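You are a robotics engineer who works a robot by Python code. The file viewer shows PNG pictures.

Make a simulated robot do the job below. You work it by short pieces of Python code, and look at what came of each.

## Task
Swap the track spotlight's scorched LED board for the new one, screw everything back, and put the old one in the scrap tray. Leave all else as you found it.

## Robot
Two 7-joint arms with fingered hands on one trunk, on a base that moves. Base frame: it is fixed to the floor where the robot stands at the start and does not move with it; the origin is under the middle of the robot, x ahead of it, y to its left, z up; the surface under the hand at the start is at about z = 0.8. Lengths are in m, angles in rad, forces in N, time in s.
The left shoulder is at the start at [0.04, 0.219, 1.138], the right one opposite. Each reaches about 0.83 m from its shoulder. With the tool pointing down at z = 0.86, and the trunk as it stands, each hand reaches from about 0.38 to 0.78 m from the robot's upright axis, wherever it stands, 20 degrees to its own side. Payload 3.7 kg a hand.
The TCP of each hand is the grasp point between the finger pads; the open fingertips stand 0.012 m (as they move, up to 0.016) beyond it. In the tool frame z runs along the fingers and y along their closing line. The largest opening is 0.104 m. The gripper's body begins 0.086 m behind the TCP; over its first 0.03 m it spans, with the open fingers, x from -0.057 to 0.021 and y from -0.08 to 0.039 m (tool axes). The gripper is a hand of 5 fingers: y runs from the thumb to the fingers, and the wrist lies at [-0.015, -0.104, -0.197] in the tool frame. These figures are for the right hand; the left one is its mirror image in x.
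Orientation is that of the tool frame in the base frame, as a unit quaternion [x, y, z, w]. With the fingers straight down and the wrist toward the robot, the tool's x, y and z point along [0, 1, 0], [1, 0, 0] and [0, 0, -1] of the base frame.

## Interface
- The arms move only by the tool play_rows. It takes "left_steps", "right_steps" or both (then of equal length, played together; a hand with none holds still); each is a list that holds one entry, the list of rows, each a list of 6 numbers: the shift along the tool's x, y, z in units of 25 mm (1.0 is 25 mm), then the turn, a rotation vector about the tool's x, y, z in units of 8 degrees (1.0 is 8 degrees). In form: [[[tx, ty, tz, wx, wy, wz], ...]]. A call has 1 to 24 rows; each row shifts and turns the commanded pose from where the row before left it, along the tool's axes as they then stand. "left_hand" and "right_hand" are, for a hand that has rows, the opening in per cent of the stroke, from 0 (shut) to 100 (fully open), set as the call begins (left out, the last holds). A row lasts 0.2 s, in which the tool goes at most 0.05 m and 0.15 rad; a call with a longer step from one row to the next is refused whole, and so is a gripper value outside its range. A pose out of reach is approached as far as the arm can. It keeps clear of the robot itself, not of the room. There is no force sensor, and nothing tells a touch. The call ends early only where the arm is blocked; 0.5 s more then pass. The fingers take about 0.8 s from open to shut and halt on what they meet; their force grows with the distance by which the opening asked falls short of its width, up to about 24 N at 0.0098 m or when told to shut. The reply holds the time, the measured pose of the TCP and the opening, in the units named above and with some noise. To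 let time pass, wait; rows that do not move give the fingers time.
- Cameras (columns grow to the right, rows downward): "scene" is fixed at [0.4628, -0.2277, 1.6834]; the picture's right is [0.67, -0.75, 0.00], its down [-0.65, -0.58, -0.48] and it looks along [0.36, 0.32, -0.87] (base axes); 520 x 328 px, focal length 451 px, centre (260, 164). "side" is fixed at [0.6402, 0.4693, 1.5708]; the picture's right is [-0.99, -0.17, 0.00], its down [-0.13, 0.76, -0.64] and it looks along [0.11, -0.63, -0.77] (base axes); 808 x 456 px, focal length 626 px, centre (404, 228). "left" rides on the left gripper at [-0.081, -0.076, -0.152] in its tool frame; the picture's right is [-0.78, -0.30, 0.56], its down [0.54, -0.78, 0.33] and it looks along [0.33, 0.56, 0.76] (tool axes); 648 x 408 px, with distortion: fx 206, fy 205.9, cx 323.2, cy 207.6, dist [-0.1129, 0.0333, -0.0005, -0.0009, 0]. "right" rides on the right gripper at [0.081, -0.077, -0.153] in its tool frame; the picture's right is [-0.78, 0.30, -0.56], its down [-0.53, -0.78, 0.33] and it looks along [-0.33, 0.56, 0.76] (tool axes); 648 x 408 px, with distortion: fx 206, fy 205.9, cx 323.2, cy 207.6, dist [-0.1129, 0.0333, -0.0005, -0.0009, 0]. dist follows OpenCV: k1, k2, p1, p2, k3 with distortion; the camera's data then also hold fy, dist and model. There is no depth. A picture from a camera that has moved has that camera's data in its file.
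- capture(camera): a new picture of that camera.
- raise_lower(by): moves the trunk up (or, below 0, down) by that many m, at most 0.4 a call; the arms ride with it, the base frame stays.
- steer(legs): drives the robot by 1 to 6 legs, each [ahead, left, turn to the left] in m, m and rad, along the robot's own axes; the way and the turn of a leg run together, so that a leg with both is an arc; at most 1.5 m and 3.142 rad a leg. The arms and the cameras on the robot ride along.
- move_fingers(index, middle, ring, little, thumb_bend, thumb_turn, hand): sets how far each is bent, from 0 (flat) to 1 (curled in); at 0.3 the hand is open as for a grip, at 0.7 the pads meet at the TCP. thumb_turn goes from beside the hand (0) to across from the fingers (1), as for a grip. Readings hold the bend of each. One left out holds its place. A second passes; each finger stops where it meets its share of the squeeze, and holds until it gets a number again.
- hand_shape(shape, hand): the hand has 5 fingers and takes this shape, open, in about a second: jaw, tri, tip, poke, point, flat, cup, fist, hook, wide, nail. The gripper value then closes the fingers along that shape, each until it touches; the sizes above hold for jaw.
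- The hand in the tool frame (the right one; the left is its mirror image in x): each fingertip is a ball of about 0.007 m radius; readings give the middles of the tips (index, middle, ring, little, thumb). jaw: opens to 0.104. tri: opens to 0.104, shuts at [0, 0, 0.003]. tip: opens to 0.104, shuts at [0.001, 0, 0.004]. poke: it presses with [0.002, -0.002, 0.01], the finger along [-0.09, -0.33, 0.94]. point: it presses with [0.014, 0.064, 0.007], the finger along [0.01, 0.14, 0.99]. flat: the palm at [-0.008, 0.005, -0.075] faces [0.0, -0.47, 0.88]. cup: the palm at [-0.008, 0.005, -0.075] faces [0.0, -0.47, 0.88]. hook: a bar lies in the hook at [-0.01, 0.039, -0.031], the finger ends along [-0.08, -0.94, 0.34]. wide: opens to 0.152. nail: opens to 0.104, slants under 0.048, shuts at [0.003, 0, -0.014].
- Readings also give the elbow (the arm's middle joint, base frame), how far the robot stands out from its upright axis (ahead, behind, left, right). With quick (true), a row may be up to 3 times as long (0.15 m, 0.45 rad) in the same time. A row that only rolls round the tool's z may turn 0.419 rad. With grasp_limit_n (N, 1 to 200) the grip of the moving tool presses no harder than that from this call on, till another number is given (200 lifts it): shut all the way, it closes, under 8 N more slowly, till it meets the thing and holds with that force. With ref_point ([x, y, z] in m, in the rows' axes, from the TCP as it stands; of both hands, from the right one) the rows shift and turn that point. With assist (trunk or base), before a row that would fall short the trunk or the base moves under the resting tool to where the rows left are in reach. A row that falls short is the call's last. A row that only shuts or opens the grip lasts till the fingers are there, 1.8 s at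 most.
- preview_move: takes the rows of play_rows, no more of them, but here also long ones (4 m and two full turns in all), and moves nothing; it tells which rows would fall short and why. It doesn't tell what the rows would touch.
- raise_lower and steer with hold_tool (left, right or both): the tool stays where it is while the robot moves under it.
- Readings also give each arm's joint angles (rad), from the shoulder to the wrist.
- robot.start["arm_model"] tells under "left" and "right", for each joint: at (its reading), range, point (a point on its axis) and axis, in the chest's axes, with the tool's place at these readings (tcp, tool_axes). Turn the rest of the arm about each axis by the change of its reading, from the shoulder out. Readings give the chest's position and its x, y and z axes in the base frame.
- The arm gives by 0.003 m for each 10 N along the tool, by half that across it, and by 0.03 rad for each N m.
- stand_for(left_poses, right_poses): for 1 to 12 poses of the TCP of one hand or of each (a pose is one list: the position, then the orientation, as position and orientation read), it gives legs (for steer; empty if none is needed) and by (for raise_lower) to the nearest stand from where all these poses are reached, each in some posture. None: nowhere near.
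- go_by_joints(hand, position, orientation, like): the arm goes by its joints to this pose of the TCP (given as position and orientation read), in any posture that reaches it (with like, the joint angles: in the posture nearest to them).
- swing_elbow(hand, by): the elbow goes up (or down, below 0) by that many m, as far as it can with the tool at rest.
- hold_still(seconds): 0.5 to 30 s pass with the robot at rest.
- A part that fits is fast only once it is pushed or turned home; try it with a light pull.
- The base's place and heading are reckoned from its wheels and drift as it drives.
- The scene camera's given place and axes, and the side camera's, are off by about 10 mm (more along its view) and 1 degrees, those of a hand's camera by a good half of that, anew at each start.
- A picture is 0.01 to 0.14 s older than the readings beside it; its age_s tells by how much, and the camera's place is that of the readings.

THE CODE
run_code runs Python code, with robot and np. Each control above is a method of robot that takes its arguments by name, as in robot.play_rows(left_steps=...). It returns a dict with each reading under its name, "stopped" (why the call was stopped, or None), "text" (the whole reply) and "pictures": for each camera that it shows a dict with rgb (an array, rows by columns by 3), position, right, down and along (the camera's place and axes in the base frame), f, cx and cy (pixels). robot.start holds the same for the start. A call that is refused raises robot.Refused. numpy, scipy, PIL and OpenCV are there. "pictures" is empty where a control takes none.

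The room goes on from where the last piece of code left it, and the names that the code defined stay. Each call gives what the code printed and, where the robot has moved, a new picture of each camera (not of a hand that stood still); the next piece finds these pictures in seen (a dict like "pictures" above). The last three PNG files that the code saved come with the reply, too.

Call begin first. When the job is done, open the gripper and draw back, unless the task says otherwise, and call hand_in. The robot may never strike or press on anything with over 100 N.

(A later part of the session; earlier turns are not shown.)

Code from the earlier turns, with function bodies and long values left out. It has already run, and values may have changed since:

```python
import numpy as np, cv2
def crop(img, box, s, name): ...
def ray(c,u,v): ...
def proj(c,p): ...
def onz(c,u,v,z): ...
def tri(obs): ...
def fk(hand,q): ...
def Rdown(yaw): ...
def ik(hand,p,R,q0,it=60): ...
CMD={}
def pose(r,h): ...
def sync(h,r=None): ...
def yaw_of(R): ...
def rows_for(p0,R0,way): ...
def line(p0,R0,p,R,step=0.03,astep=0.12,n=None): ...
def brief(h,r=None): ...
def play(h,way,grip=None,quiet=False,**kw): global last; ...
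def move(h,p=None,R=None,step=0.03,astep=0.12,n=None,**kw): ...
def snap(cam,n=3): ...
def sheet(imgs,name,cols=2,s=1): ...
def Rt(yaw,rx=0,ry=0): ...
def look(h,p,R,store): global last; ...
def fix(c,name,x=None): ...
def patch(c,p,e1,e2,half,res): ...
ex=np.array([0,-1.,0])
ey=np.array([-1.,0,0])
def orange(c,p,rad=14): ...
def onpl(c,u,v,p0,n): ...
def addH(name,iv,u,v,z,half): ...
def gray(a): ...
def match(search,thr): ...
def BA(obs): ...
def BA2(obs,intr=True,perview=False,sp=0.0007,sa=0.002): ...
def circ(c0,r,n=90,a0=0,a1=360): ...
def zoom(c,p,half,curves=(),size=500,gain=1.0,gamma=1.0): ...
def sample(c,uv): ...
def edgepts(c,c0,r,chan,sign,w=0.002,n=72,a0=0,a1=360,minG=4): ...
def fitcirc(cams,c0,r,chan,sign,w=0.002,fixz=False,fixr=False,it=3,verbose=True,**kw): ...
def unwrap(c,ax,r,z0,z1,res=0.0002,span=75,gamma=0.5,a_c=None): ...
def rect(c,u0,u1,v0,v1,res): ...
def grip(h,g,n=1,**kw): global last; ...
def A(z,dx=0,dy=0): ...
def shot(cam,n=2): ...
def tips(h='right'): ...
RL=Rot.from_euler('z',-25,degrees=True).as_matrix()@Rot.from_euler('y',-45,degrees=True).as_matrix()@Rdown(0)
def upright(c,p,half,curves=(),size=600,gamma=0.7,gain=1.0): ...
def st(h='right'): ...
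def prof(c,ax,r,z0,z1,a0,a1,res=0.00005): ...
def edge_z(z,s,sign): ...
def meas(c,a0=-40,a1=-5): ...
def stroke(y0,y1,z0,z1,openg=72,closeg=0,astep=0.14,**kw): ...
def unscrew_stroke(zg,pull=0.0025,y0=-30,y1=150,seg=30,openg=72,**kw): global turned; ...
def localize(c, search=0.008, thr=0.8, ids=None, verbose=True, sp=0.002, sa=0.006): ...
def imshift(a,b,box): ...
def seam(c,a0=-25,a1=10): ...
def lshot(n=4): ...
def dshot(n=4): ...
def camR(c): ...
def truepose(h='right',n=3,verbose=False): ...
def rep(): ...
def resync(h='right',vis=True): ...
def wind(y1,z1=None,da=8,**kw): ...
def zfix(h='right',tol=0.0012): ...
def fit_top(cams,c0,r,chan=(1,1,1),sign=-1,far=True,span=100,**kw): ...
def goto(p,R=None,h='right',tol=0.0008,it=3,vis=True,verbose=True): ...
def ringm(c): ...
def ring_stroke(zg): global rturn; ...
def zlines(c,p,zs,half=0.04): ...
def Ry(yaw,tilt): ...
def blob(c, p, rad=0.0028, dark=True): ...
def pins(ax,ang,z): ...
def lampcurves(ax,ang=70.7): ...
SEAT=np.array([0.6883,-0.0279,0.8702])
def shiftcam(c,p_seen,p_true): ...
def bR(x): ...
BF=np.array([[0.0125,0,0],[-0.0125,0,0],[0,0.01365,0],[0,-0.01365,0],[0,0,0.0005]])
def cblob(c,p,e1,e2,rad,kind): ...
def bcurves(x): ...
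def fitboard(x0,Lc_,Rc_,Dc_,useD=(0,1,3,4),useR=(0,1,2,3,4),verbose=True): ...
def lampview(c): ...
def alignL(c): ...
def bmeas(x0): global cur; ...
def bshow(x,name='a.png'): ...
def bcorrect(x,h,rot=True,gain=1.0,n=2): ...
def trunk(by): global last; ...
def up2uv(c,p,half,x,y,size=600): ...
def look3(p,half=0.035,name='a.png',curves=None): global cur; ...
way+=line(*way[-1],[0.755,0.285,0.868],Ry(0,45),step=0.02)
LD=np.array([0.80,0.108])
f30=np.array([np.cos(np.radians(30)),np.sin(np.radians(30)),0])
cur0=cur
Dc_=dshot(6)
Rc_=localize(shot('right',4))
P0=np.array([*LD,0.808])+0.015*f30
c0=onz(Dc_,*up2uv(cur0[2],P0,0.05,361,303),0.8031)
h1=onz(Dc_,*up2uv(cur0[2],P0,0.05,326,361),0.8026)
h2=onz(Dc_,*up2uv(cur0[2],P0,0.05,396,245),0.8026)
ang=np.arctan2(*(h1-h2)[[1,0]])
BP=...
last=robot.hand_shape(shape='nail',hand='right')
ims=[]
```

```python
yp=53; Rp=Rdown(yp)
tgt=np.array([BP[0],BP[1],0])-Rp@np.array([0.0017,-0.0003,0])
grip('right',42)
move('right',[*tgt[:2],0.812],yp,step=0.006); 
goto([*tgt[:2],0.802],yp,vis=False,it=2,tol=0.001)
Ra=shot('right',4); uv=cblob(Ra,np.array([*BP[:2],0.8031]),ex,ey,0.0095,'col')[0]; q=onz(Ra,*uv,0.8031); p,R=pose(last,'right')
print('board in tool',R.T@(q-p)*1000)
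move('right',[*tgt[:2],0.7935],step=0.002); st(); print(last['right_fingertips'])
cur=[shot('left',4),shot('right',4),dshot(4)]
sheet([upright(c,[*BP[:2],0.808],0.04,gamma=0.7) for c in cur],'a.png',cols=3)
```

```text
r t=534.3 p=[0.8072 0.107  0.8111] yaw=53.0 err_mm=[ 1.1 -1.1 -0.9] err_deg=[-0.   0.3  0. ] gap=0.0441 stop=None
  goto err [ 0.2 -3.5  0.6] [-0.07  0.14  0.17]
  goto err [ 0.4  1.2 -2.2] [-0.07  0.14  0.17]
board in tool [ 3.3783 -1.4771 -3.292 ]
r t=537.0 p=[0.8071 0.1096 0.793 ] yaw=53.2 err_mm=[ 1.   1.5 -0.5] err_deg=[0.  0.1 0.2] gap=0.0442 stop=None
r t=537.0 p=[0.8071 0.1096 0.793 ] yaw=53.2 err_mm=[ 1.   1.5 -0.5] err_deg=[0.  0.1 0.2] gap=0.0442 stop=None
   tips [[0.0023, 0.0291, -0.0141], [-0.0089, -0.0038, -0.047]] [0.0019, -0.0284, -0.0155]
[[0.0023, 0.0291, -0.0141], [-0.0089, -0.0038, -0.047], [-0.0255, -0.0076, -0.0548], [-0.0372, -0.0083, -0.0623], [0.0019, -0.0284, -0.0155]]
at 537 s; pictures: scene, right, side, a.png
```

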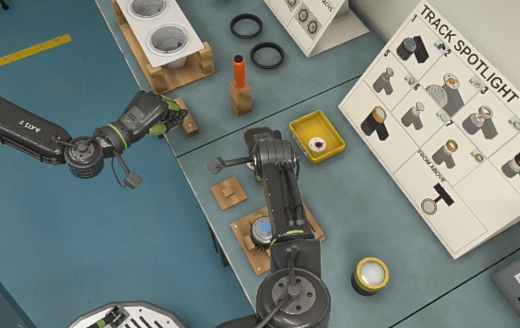

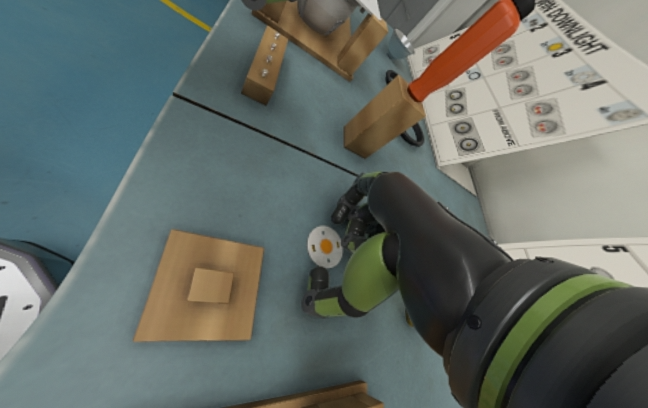

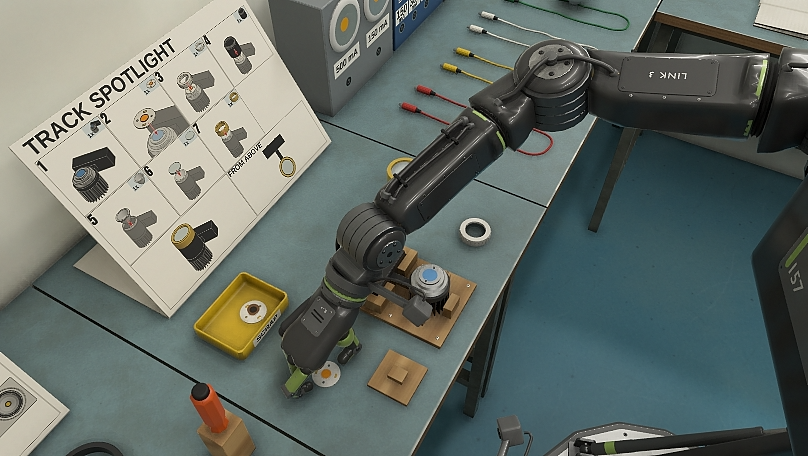

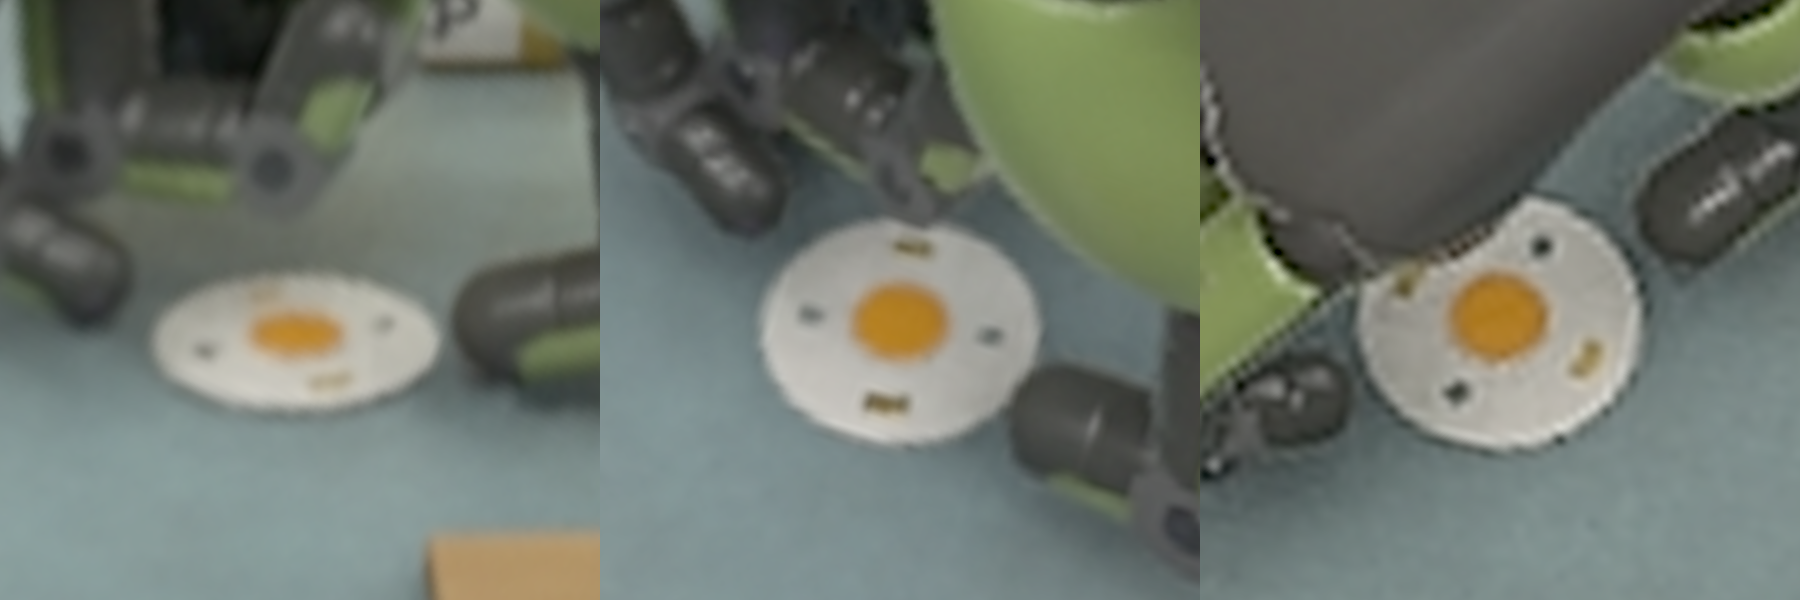

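```python
def intool(c,zt,guess):
    p,R=pose(last,'right'); uv=cblob(c,guess,ex,ey,0.0095,'col')[0]
    return R.T@(onpl(c,*uv,p+R[:,2]*zt,R[:,2])-p)*1000
print('board in tool',intool(cur[1],-0.0095,np.array([*BP[:2],0.8031])))
grip('right',0,n=4,grasp_limit_n=5); st(); print(last['right_fingertips'])
cur=[shot('left',4),shot('right',4),dshot(4)]
ims=[upright(c,[*BP[:2],0.808],0.04,gamma=0.7) for c in cur]
move('right',CMD['right'][0]+[0,0,0.012],step=0.004); st(); print(last['right_fingertips'])
cur=[shot('left',4),shot('right',4),dshot(4)]
ims+=[upright(c,[*BP[:2],0.815],0.04,gamma=0.7) for c in cur]
sheet(ims,'a.png',cols=3)
```

```text
board in tool [ 1.2511 -1.7718 -9.5   ]
r t=538.6 p=[0.8065 0.1084 0.7935] yaw=52.9 err_mm=[0.4 0.3 0. ] err_deg=[ 0.1  0.2 -0.1] gap=0.031 stop=None
   tips [[0.0024, 0.0227, -0.0125], [-0.0089, -0.0037, -0.0538]] [0.002, -0.0249, -0.015]
[[0.0024, 0.0227, -0.0125], [-0.0089, -0.0037, -0.0538], [-0.0248, -0.0077, -0.0623], [-0.0356, -0.0079, -0.067], [0.002, -0.0249, -0.015]]
r t=539.7 p=[0.8078 0.1113 0.8054] yaw=52.9 err_mm=[ 1.7  3.2 -0.1] err_deg=[ 0.1  0.2 -0.1] gap=0.0305 stop=None
r t=539.7 p=[0.8078 0.1113 0.8054] yaw=52.9 err_mm=[ 1.7  3.2 -0.1] err_deg=[ 0.1  0.2 -0.1] gap=0.0305 stop=None
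   tips [[0.0024, 0.0227, -0.0125], [-0.0089, -0.0027, -0.0577]] [0.002, -0.0249, -0.015]
[[0.0024, 0.0227, -0.0125], [-0.0089, -0.0027, -0.0577], [-0.0257, -0.0067, -0.0638], [-0.0371, -0.0063, -0.0689], [0.002, -0.0249, -0.015]]
at 540 s; pictures: scene, right, side, a.png
```

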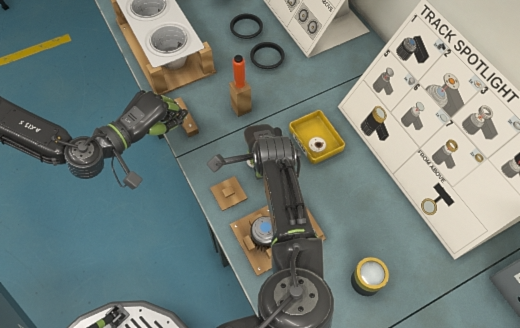

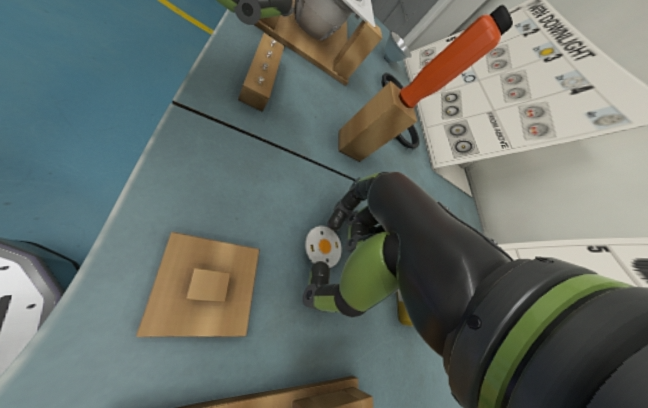

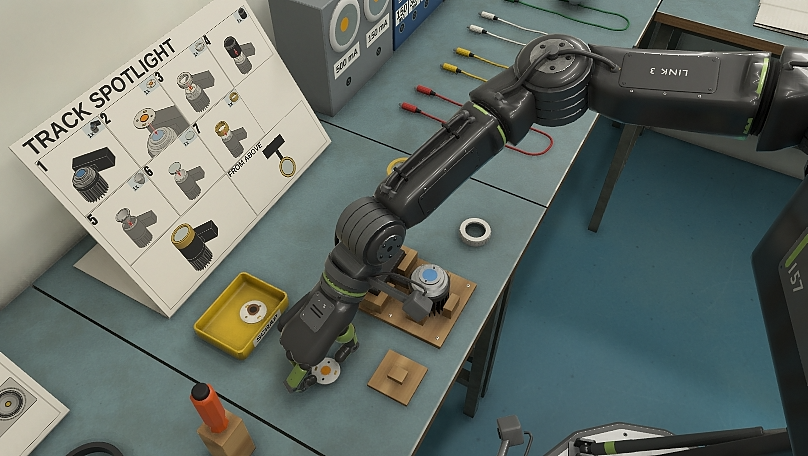

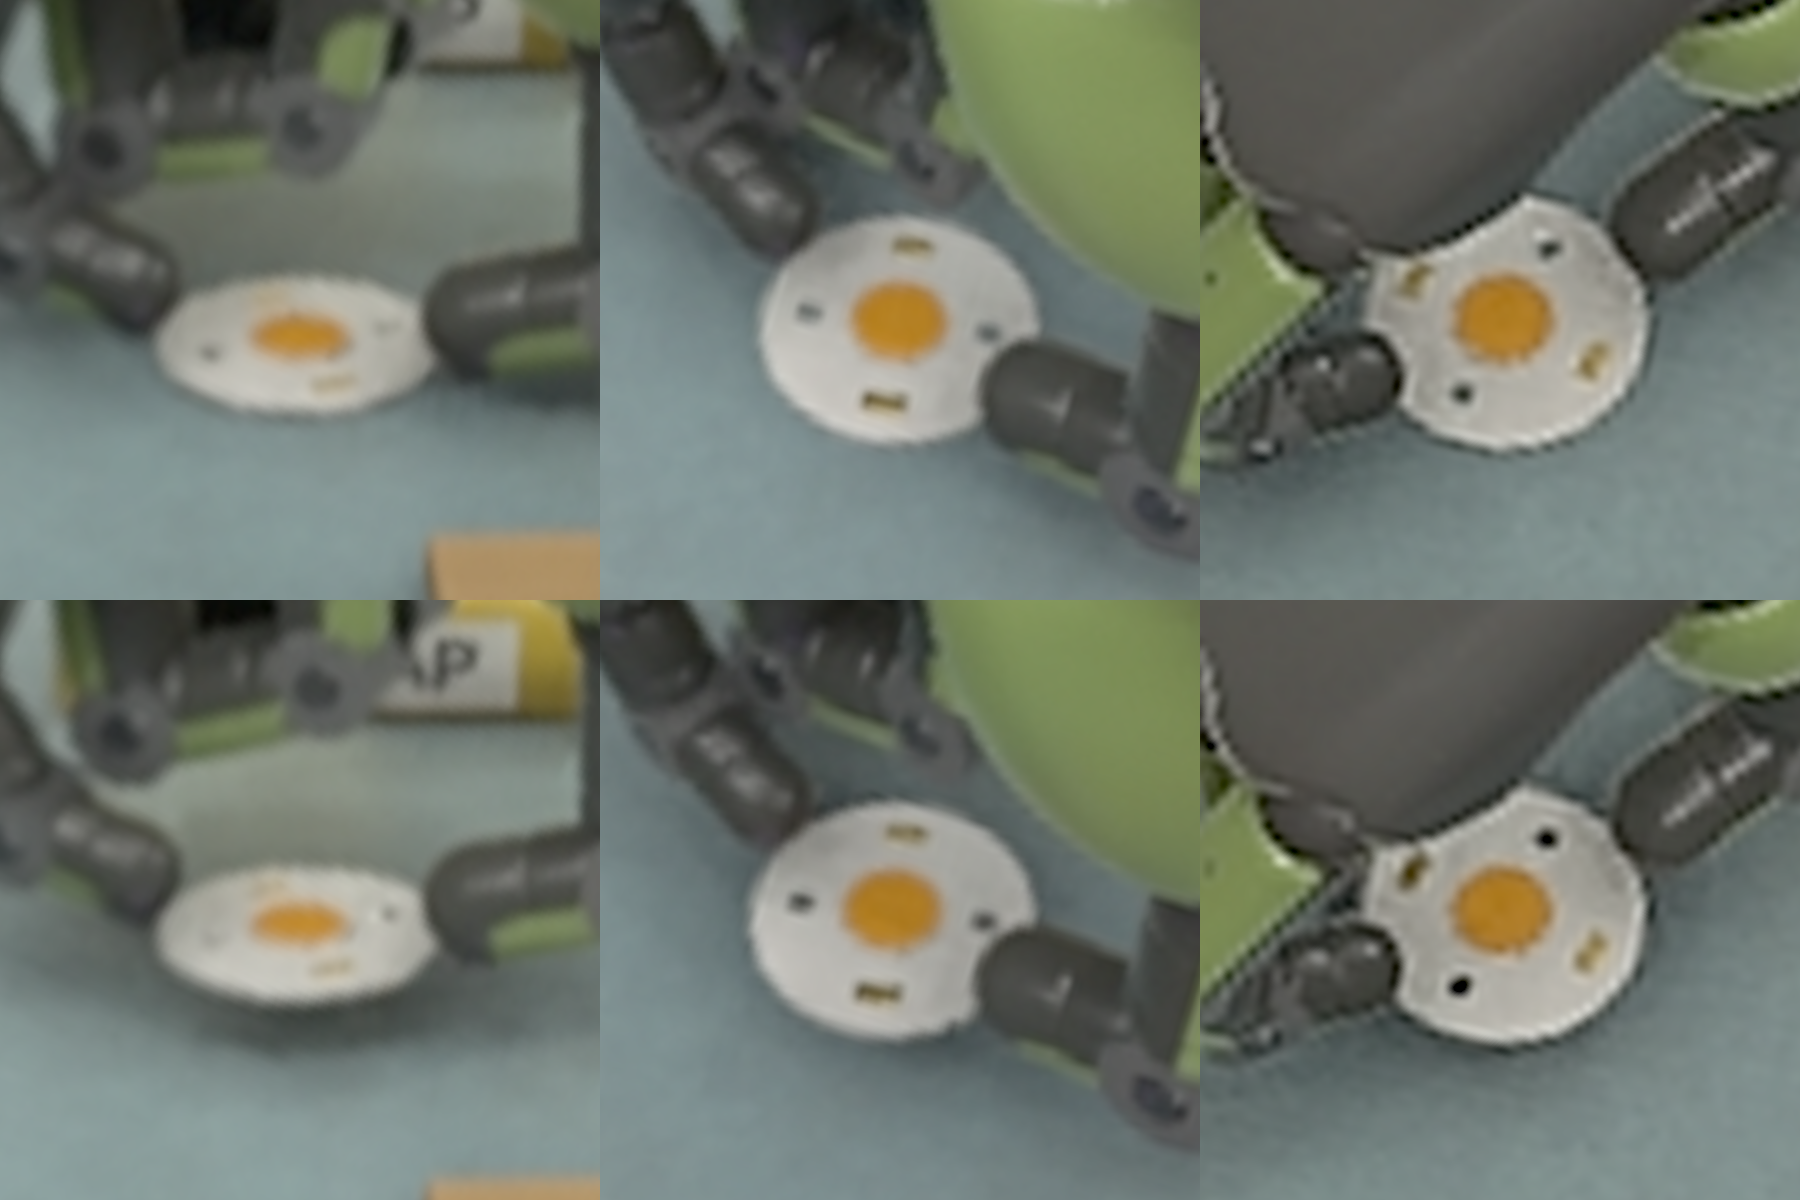

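```python
R1=snap('right',4); last=robot.hold_still(seconds=4); R2=snap('right',4)
def feat_r(c):
    cc=fix(c,'right'); p,R=pose(last,'right'); b=p+R@np.array([0.0015,-0.001,-0.0095]); 
    a=np.radians(yaw_of(R)+34.6); x=np.r_[b,0,0,a]; F=BF@bR(x).T+b
    return np.array([cblob(cc,F[k],bR(x)[:,0],bR(x)[:,1],[0.003,0.003,0.0042,0.0042,0.0095][k],'dark' if k<2 else 'col')[0] for k in (0,2,3,4)])
FR0=feat_r(R1); print('creep px',(feat_r(R2)-FR0).round(2).tolist())
p0=CMD['right'][0].copy()
way=line(*CMD['right'],[p0[0],p0[1],0.885],Rdown(45),step=0.008); way+=line(*way[-1],[0.79,-0.09,0.885],Rdown(20),step=0.012)
play('right',way); st()
print('slip px',(feat_r(snap('right',4))-FR0).round(2).tolist())
way=line(*CMD['left'],[0.74,0.21,0.89],Ry(-15,45),step=0.02); way+=line(*way[-1],[0.755,0.125,0.875],RL,step=0.02)
play('left',way)
Vs=[localize(shot('right',6)),lshot(8),dshot(8)]
for c in Vs: b=fitcirc([c],SEAT,0.0103,[-1,0,1],-1,w=0.003,fixz=True)
sheet([upright(c,[*b[:2],0.868],0.028,lampcurves(b[:2]),gamma=1.0,size=600) for c in Vs],'a.png',cols=3)
```

```text
creep px [[0.0, 0.01], [-0.06, -0.01], [0.04, 0.03], [-0.0, 0.01]]
r t=550.8 p=[ 0.7902 -0.0885  0.885 ] yaw=19.8 err_mm=[0.2 1.5 0. ] err_deg=[-0.2 -0.1 -0.2] gap=0.0303 stop=None
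r t=550.8 p=[ 0.7902 -0.0885  0.885 ] yaw=19.8 err_mm=[0.2 1.5 0. ] err_deg=[-0.2 -0.1 -0.2] gap=0.0303 stop=None
   tips [[0.0032, 0.0216, -0.0132], [-0.0089, -0.0027, -0.0577]] [0.0021, -0.0256, -0.0134]
slip px [[-0.23, 0.5], [-0.13, 0.62], [-0.11, -0.25], [-0.13, -0.07]]
l t=553.7 p=[0.7542 0.1242 0.876 ] yaw=-24.7 err_mm=[-0.8 -0.8  1. ] err_deg=[-0.3 -0.1  0. ] gap=0.0001 stop=None
['s3', 'sh0', 'sh1', 'sh2', 'sh3', 'sh4', 'sh6', 'sh8'] shift mm [0.2 0.1 0.7] rot [-0.02 -0.07  0.02] res 0.09
circle [ 0.688  -0.0274  0.8702  0.0103] n 74 med 0.14
circle [ 0.6878 -0.0267  0.8702  0.0103] n 73 med 0.36
circle [ 0.688  -0.0274  0.8702  0.0103] n 74 med 0.33
at 554 s; pictures: scene, right, left, side, a.png
```

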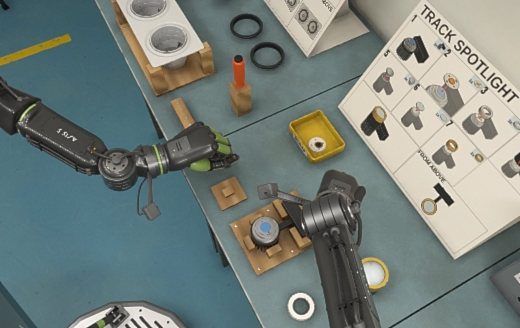

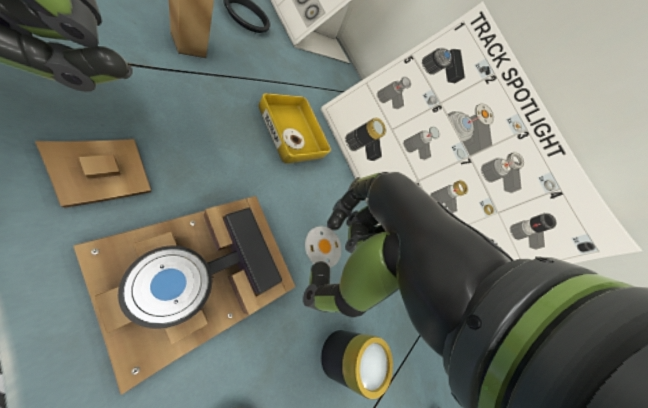

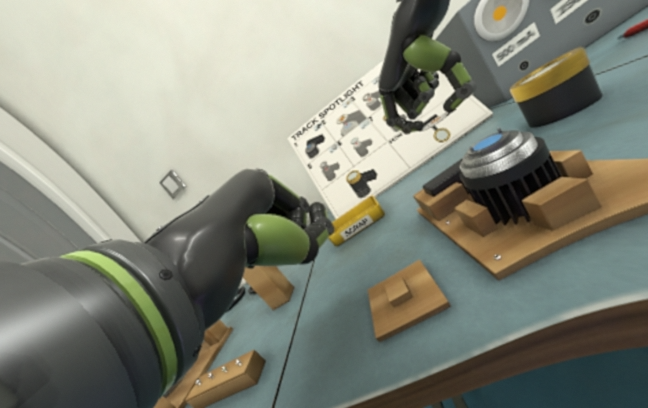

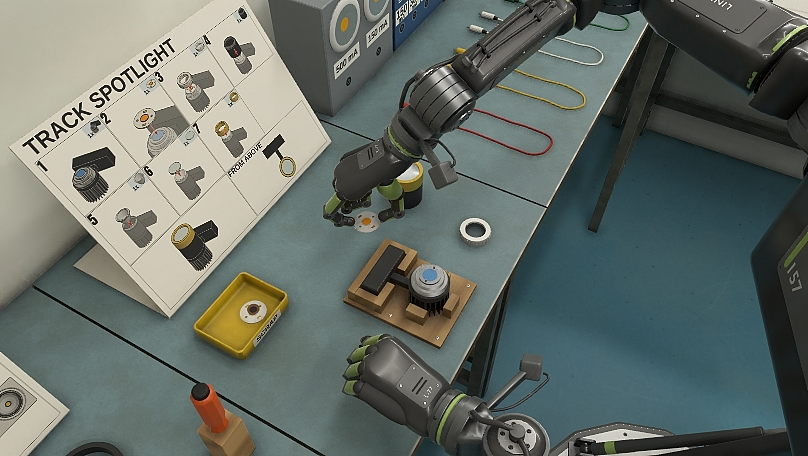

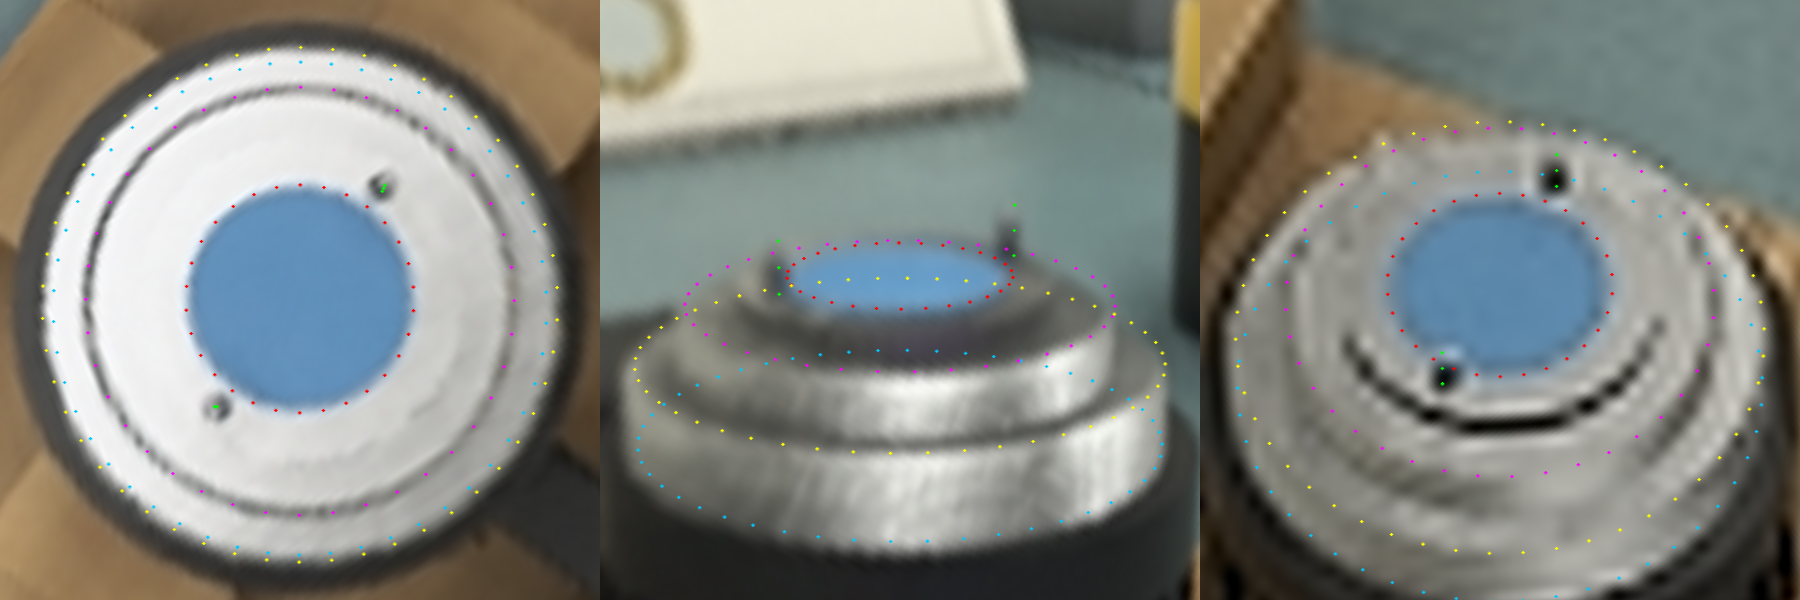

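```python
SEAT=np.array([0.6880,-0.0274,0.8702]); AX=SEAT[:2].copy()
b=fitcirc([Vs[1]],SEAT,0.0103,[-1,0,1],-1,w=0.003,fixz=True,verbose=False)
al=(SEAT-Vs[1]['position']); al/=np.linalg.norm(al); rt_=np.cross(al,[0,0,1]); rt_/=np.linalg.norm(rt_)
dv=SEAT-b[:3]; Lref=shiftcam(Vs[1],[0,0,0],dv-al*(dv@al)+0.00045*rt_)
BT=np.array([0.0015,-0.001,-0.0095]); Rs=Rdown(36.1)
move('right',SEAT+[0,0,0.025]-Rs@BT,Rs,step=0.012)
move('right',SEAT+[0,0,0.013]-Rs@BT,Rs,step=0.003); st()
def guess():
    p,R=pose(last,'right'); return np.r_[p+R@BT,0,0,np.radians(yaw_of(R)+34.6)]
cur=[alignL(lshot(5)),localize(shot('right',5),verbose=False),dshot(6)]
xB=fitboard(guess(),*cur,useD=(0,1,4),useR=(0,2,3,4)); cur[1]=shiftcam(cur[1],[0,0,0],xB[6:])
bshow(xB)
```

```text
r t=556.1 p=[ 0.689  -0.0255  0.8846] yaw=36.0 err_mm=[-0.7  2.5 -1.1] err_deg=[ 0.1  0.1 -0.1] gap=0.031 stop=None
r t=557.6 p=[ 0.6901 -0.0258  0.8745] yaw=36.0 err_mm=[0.4 2.2 0.8] err_deg=[ 0.1  0.1 -0.1] gap=0.031 stop=None
r t=557.6 p=[ 0.6901 -0.0258  0.8745] yaw=36.0 err_mm=[0.4 2.2 0.8] err_deg=[ 0.1  0.1 -0.1] gap=0.031 stop=None
   tips [[0.0027, 0.0216, -0.0144], [-0.0089, -0.0027, -0.0577]] [0.0021, -0.0256, -0.0134]
board-seat mm [ 0.65  1.18 13.12] tilt [-1.4 -0.8] yaw err -0.3 Rshift [0.1 0.5 0.3] rms px 0.08 8
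at 558 s; pictures: scene, right, side, a.png
```

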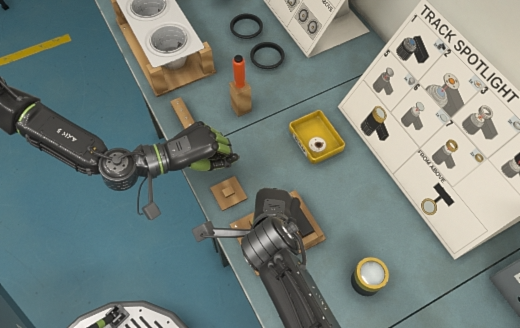

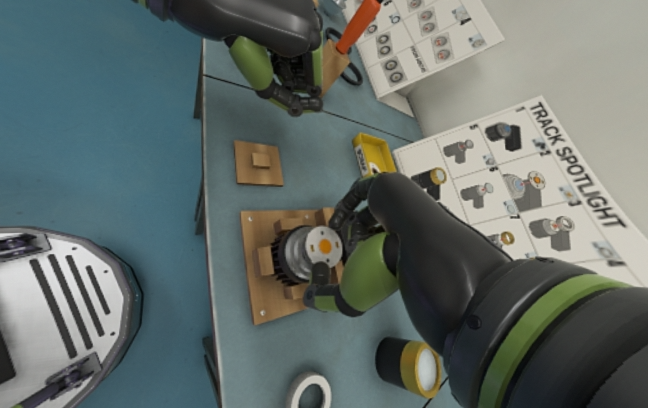

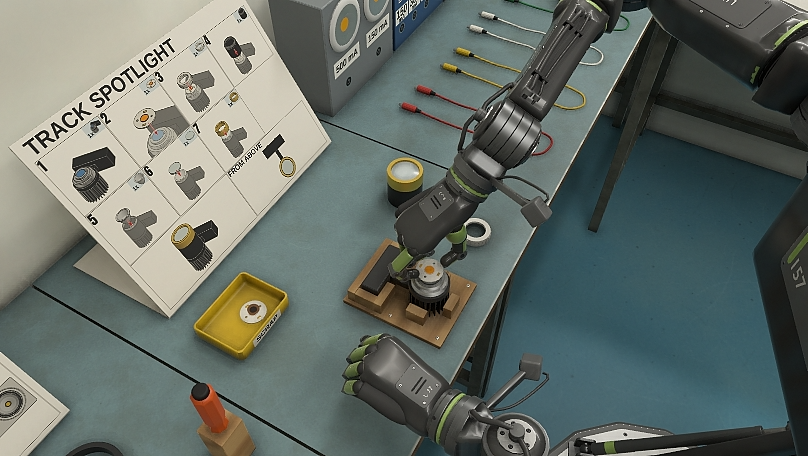

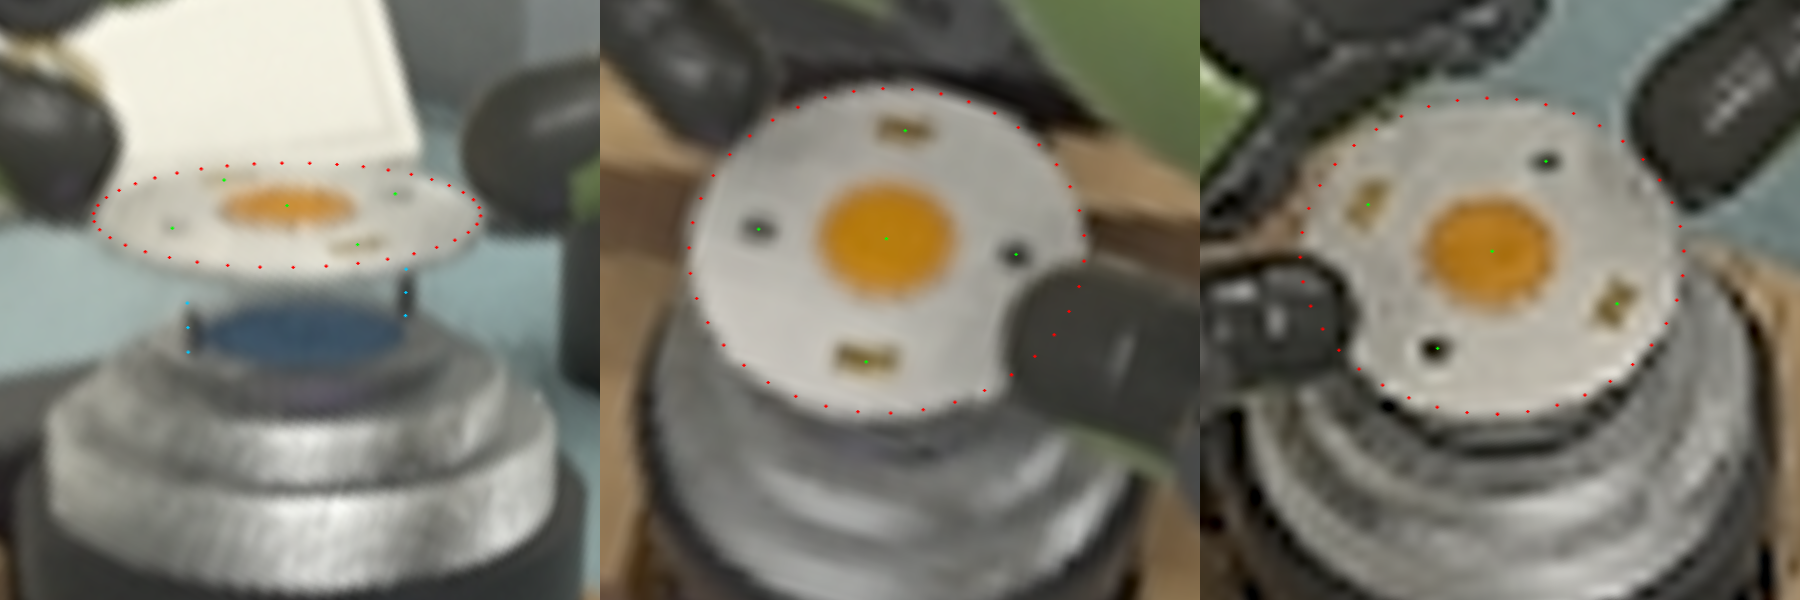

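```python
def bm(x0,show=False):
    global cur
    cur=[alignL(lshot(5)),localize(shot('right',5),verbose=False),dshot(6)]
    x=fitboard(x0,*cur,useD=(0,1,2,3,4),useR=(0,2,3,4)); cur[1]=shiftcam(cur[1],[0,0,0],x[6:]); return x
def bstep(x,h,gain=0.7,n=2):
    d=SEAT+[0,0,h]-x[:3]; d[:2]*=gain
    assert np.linalg.norm(d[:2])<0.0025 and abs(d[2])<0.006, d
    move('right',CMD['right'][0]+d,n=n,quiet=True)
    y=x.copy(); y[:3]+=d; return y
xB=bm(xB)
xB=bm(bstep(xB,0.0098,0.8,n=3))
if np.abs(xB[3:5]).max()<0.06: xB=bm(bstep(xB,0.0086,0.6))
bshow(xB); st()
```

```text
board-seat mm [ 0.66  1.17 13.1 ] tilt [-1.6 -1. ] yaw err -0.3 Rshift [0.1 0.5 0.3] rms px 0.08 10
board-seat mm [-0.24  0.65  9.26] tilt [-1.4 -1.1] yaw err -0.2 Rshift [-0.3  0.3  0.1] rms px 0.09 10
board-seat mm [-0.28  0.93  8.86] tilt [-1.5 -0.9] yaw err -0.4 Rshift [-0.1  0.3  0.1] rms px 0.09 10
r t=559.0 p=[ 0.6903 -0.0282  0.8685] yaw=35.9 err_mm=[ 1.   1.2 -1.2] err_deg=[ 0.1  0.1 -0.2] gap=0.031 stop=None
   tips [[0.0027, 0.0216, -0.0144], [-0.0089, -0.0027, -0.0577]] [0.0021, -0.0256, -0.0134]
at 559 s; pictures: scene, right, side, a.png
```

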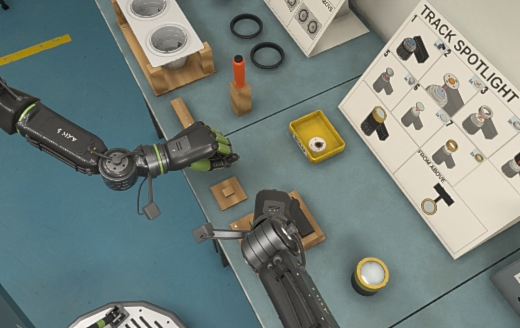

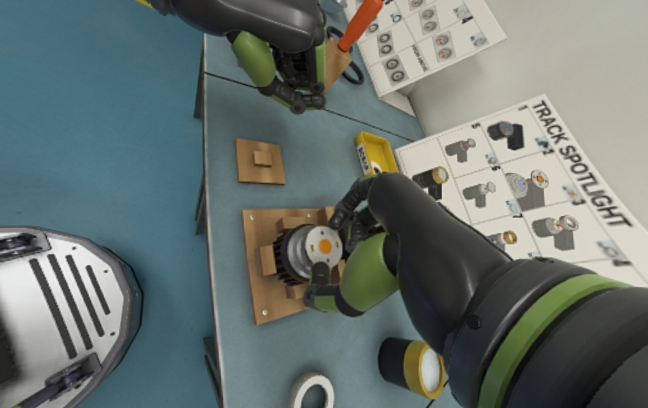

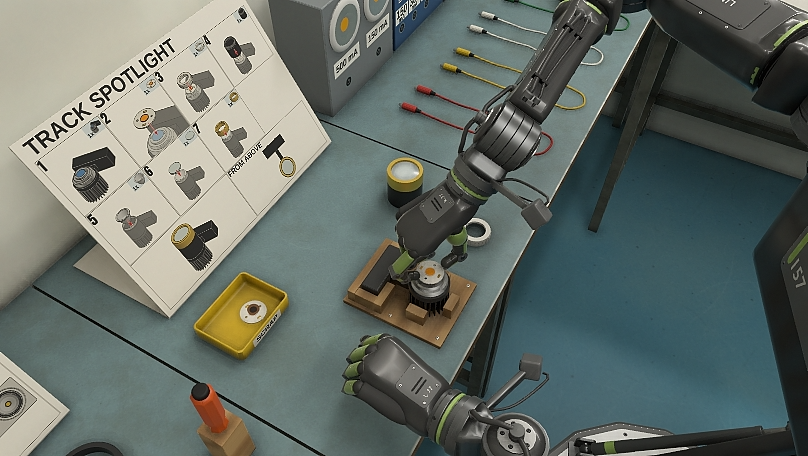

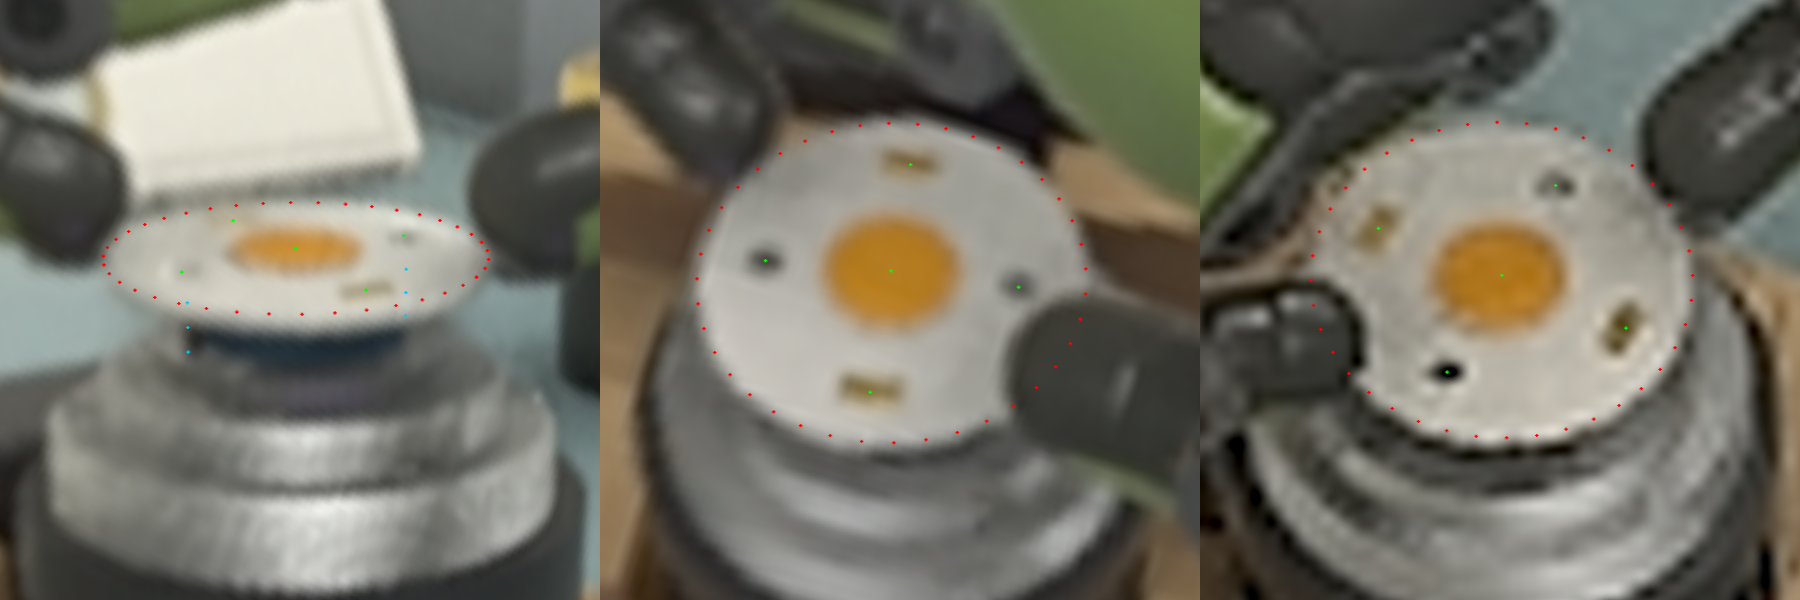

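```python
for k in range(4):
    xB=bm(bstep(xB,0.0083,0.6,n=1))
    if np.linalg.norm(xB[:2]-SEAT[:2])<0.0005 or np.abs(xB[3:5]).max()>0.06: break
bshow(xB); st()
```

```text
board-seat mm [-0.02  0.01  7.9 ] tilt [-1.9 -0.8] yaw err -0.3 Rshift [-0.1  0.5  0.2] rms px 0.07 10
r t=559.3 p=[ 0.6903 -0.0283  0.8684] yaw=35.9 err_mm=[ 0.8  1.6 -0.8] err_deg=[ 0.1  0.1 -0.2] gap=0.031 stop=None
   tips [[0.0027, 0.0216, -0.0144], [-0.0089, -0.0027, -0.0577]] [0.0021, -0.0256, -0.0134]
at 559 s; pictures: scene, side, a.png
```

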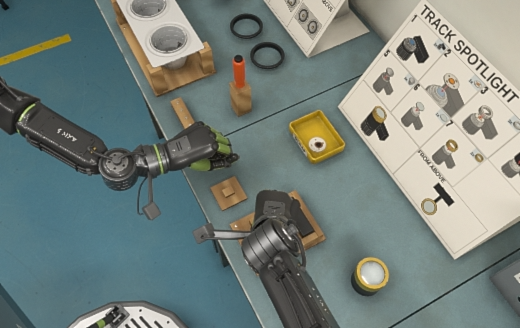

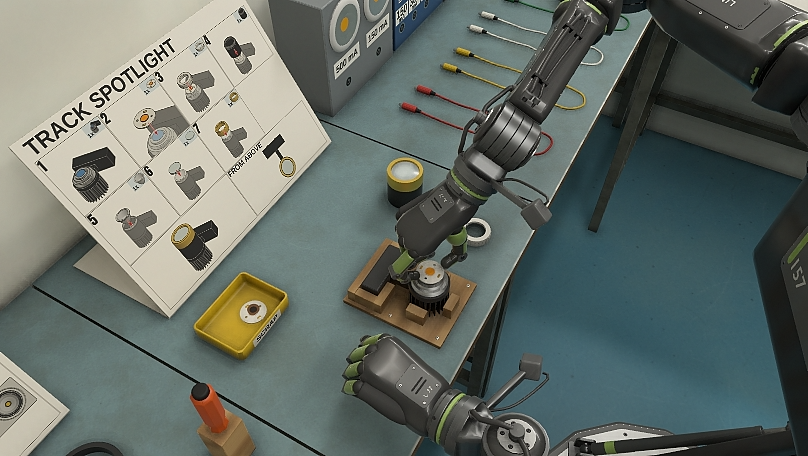

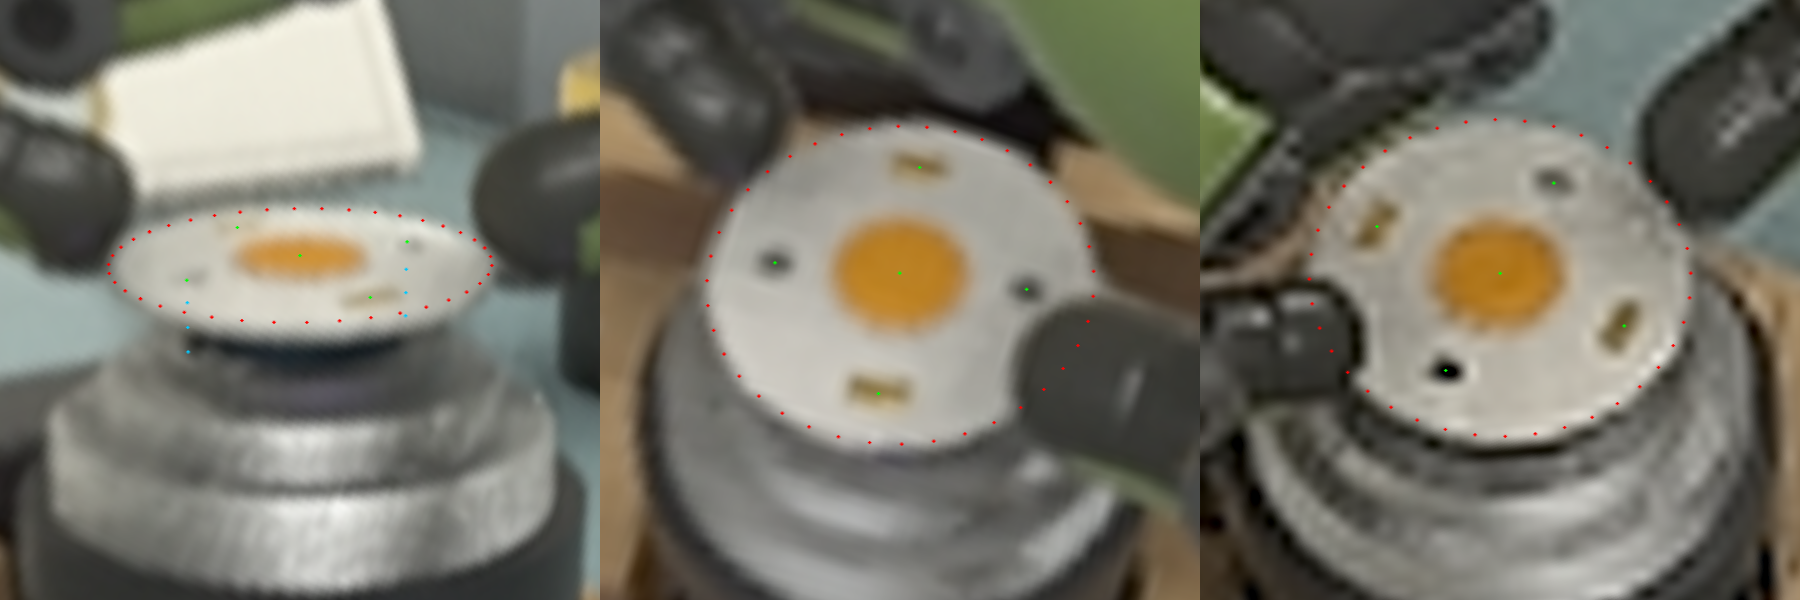

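```python
xB=bm(bstep(xB,0.0057,0.5,n=3)); bshow(xB); st()
```

```text
board-seat mm [0.16 0.06 6.05] tilt [-0.8 -1.1] yaw err -0.3 Rshift [-0.   0.2  0.2] rms px 0.08 10
r t=560.1 p=[ 0.6899 -0.0268  0.8676] yaw=35.9 err_mm=[0.4 3.1 0.6] err_deg=[ 0.1  0.1 -0.2] gap=0.031 stop=None
   tips [[0.0027, 0.0216, -0.0144], [-0.0089, -0.0027, -0.0577]] [0.0021, -0.0256, -0.0134]
at 560 s; pictures: scene, side, a.png
```

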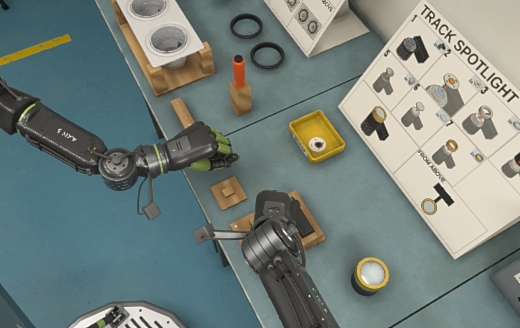

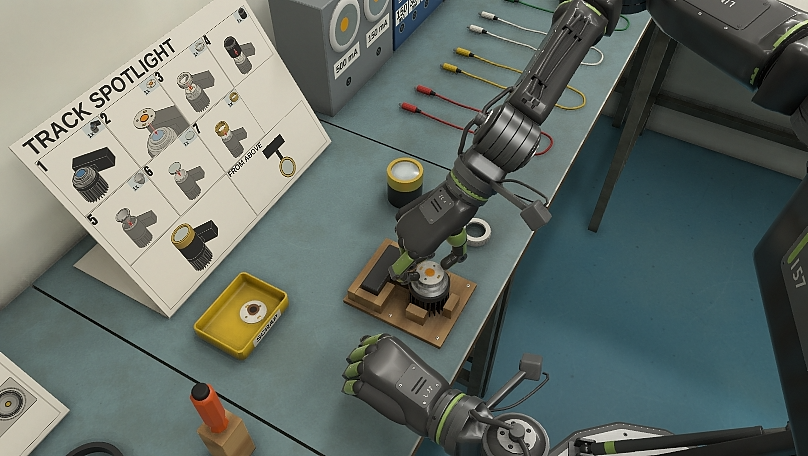

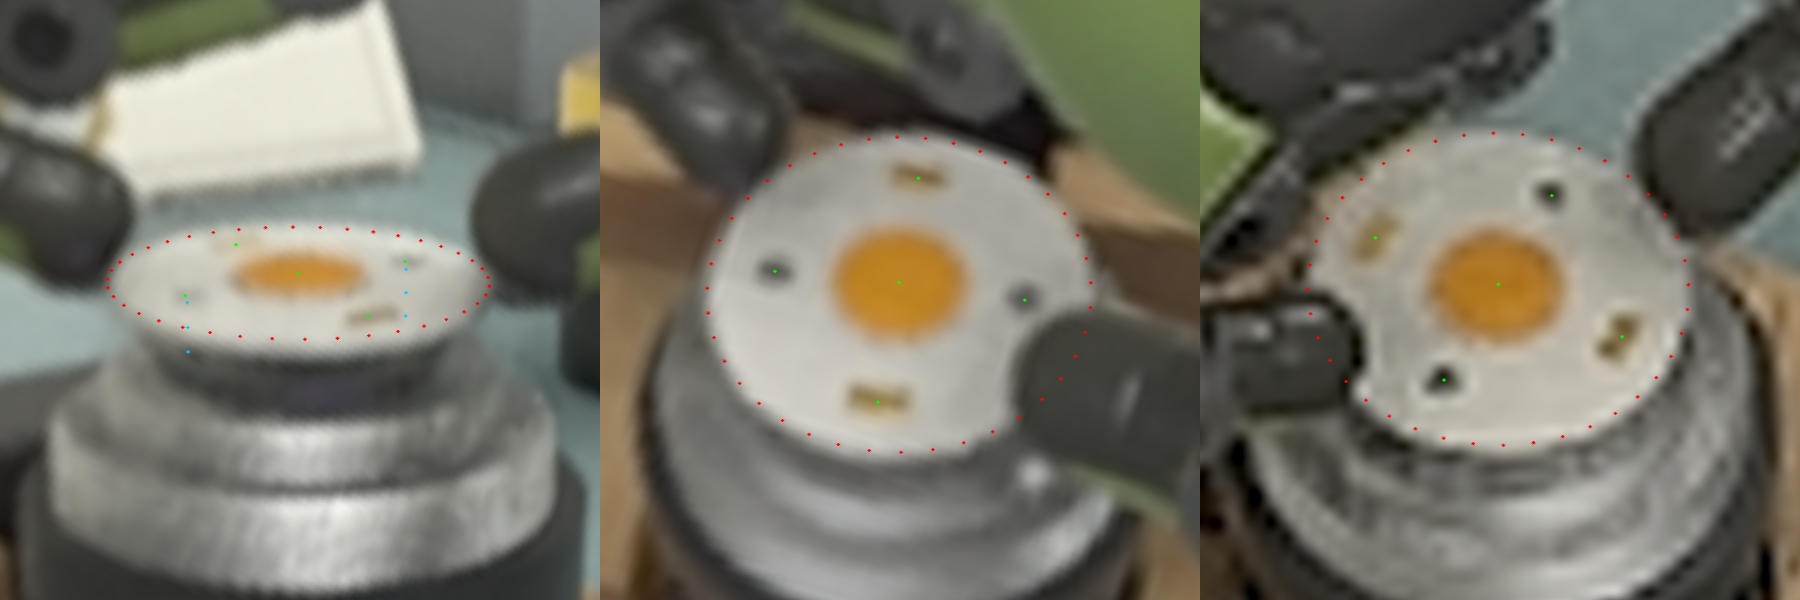

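```python
xB=bm(bstep(xB,0.0037,0.3,n=3)); bshow(xB); st()
```

```text
board-seat mm [-0.62  0.04  4.22] tilt [-0.3 -1.4] yaw err 0.1 Rshift [-0.1  0.5  0.1] rms px 0.1 10
r t=560.9 p=[ 0.6887 -0.0266  0.8664] yaw=35.7 err_mm=[-0.7  3.3  1.8] err_deg=[ 0.2  0.1 -0.4] gap=0.031 stop=None
   tips [[0.0027, 0.0216, -0.0144], [-0.0089, -0.0027, -0.0577]] [0.0016, -0.0251, -0.0133]
at 561 s; pictures: scene, side, a.png
```

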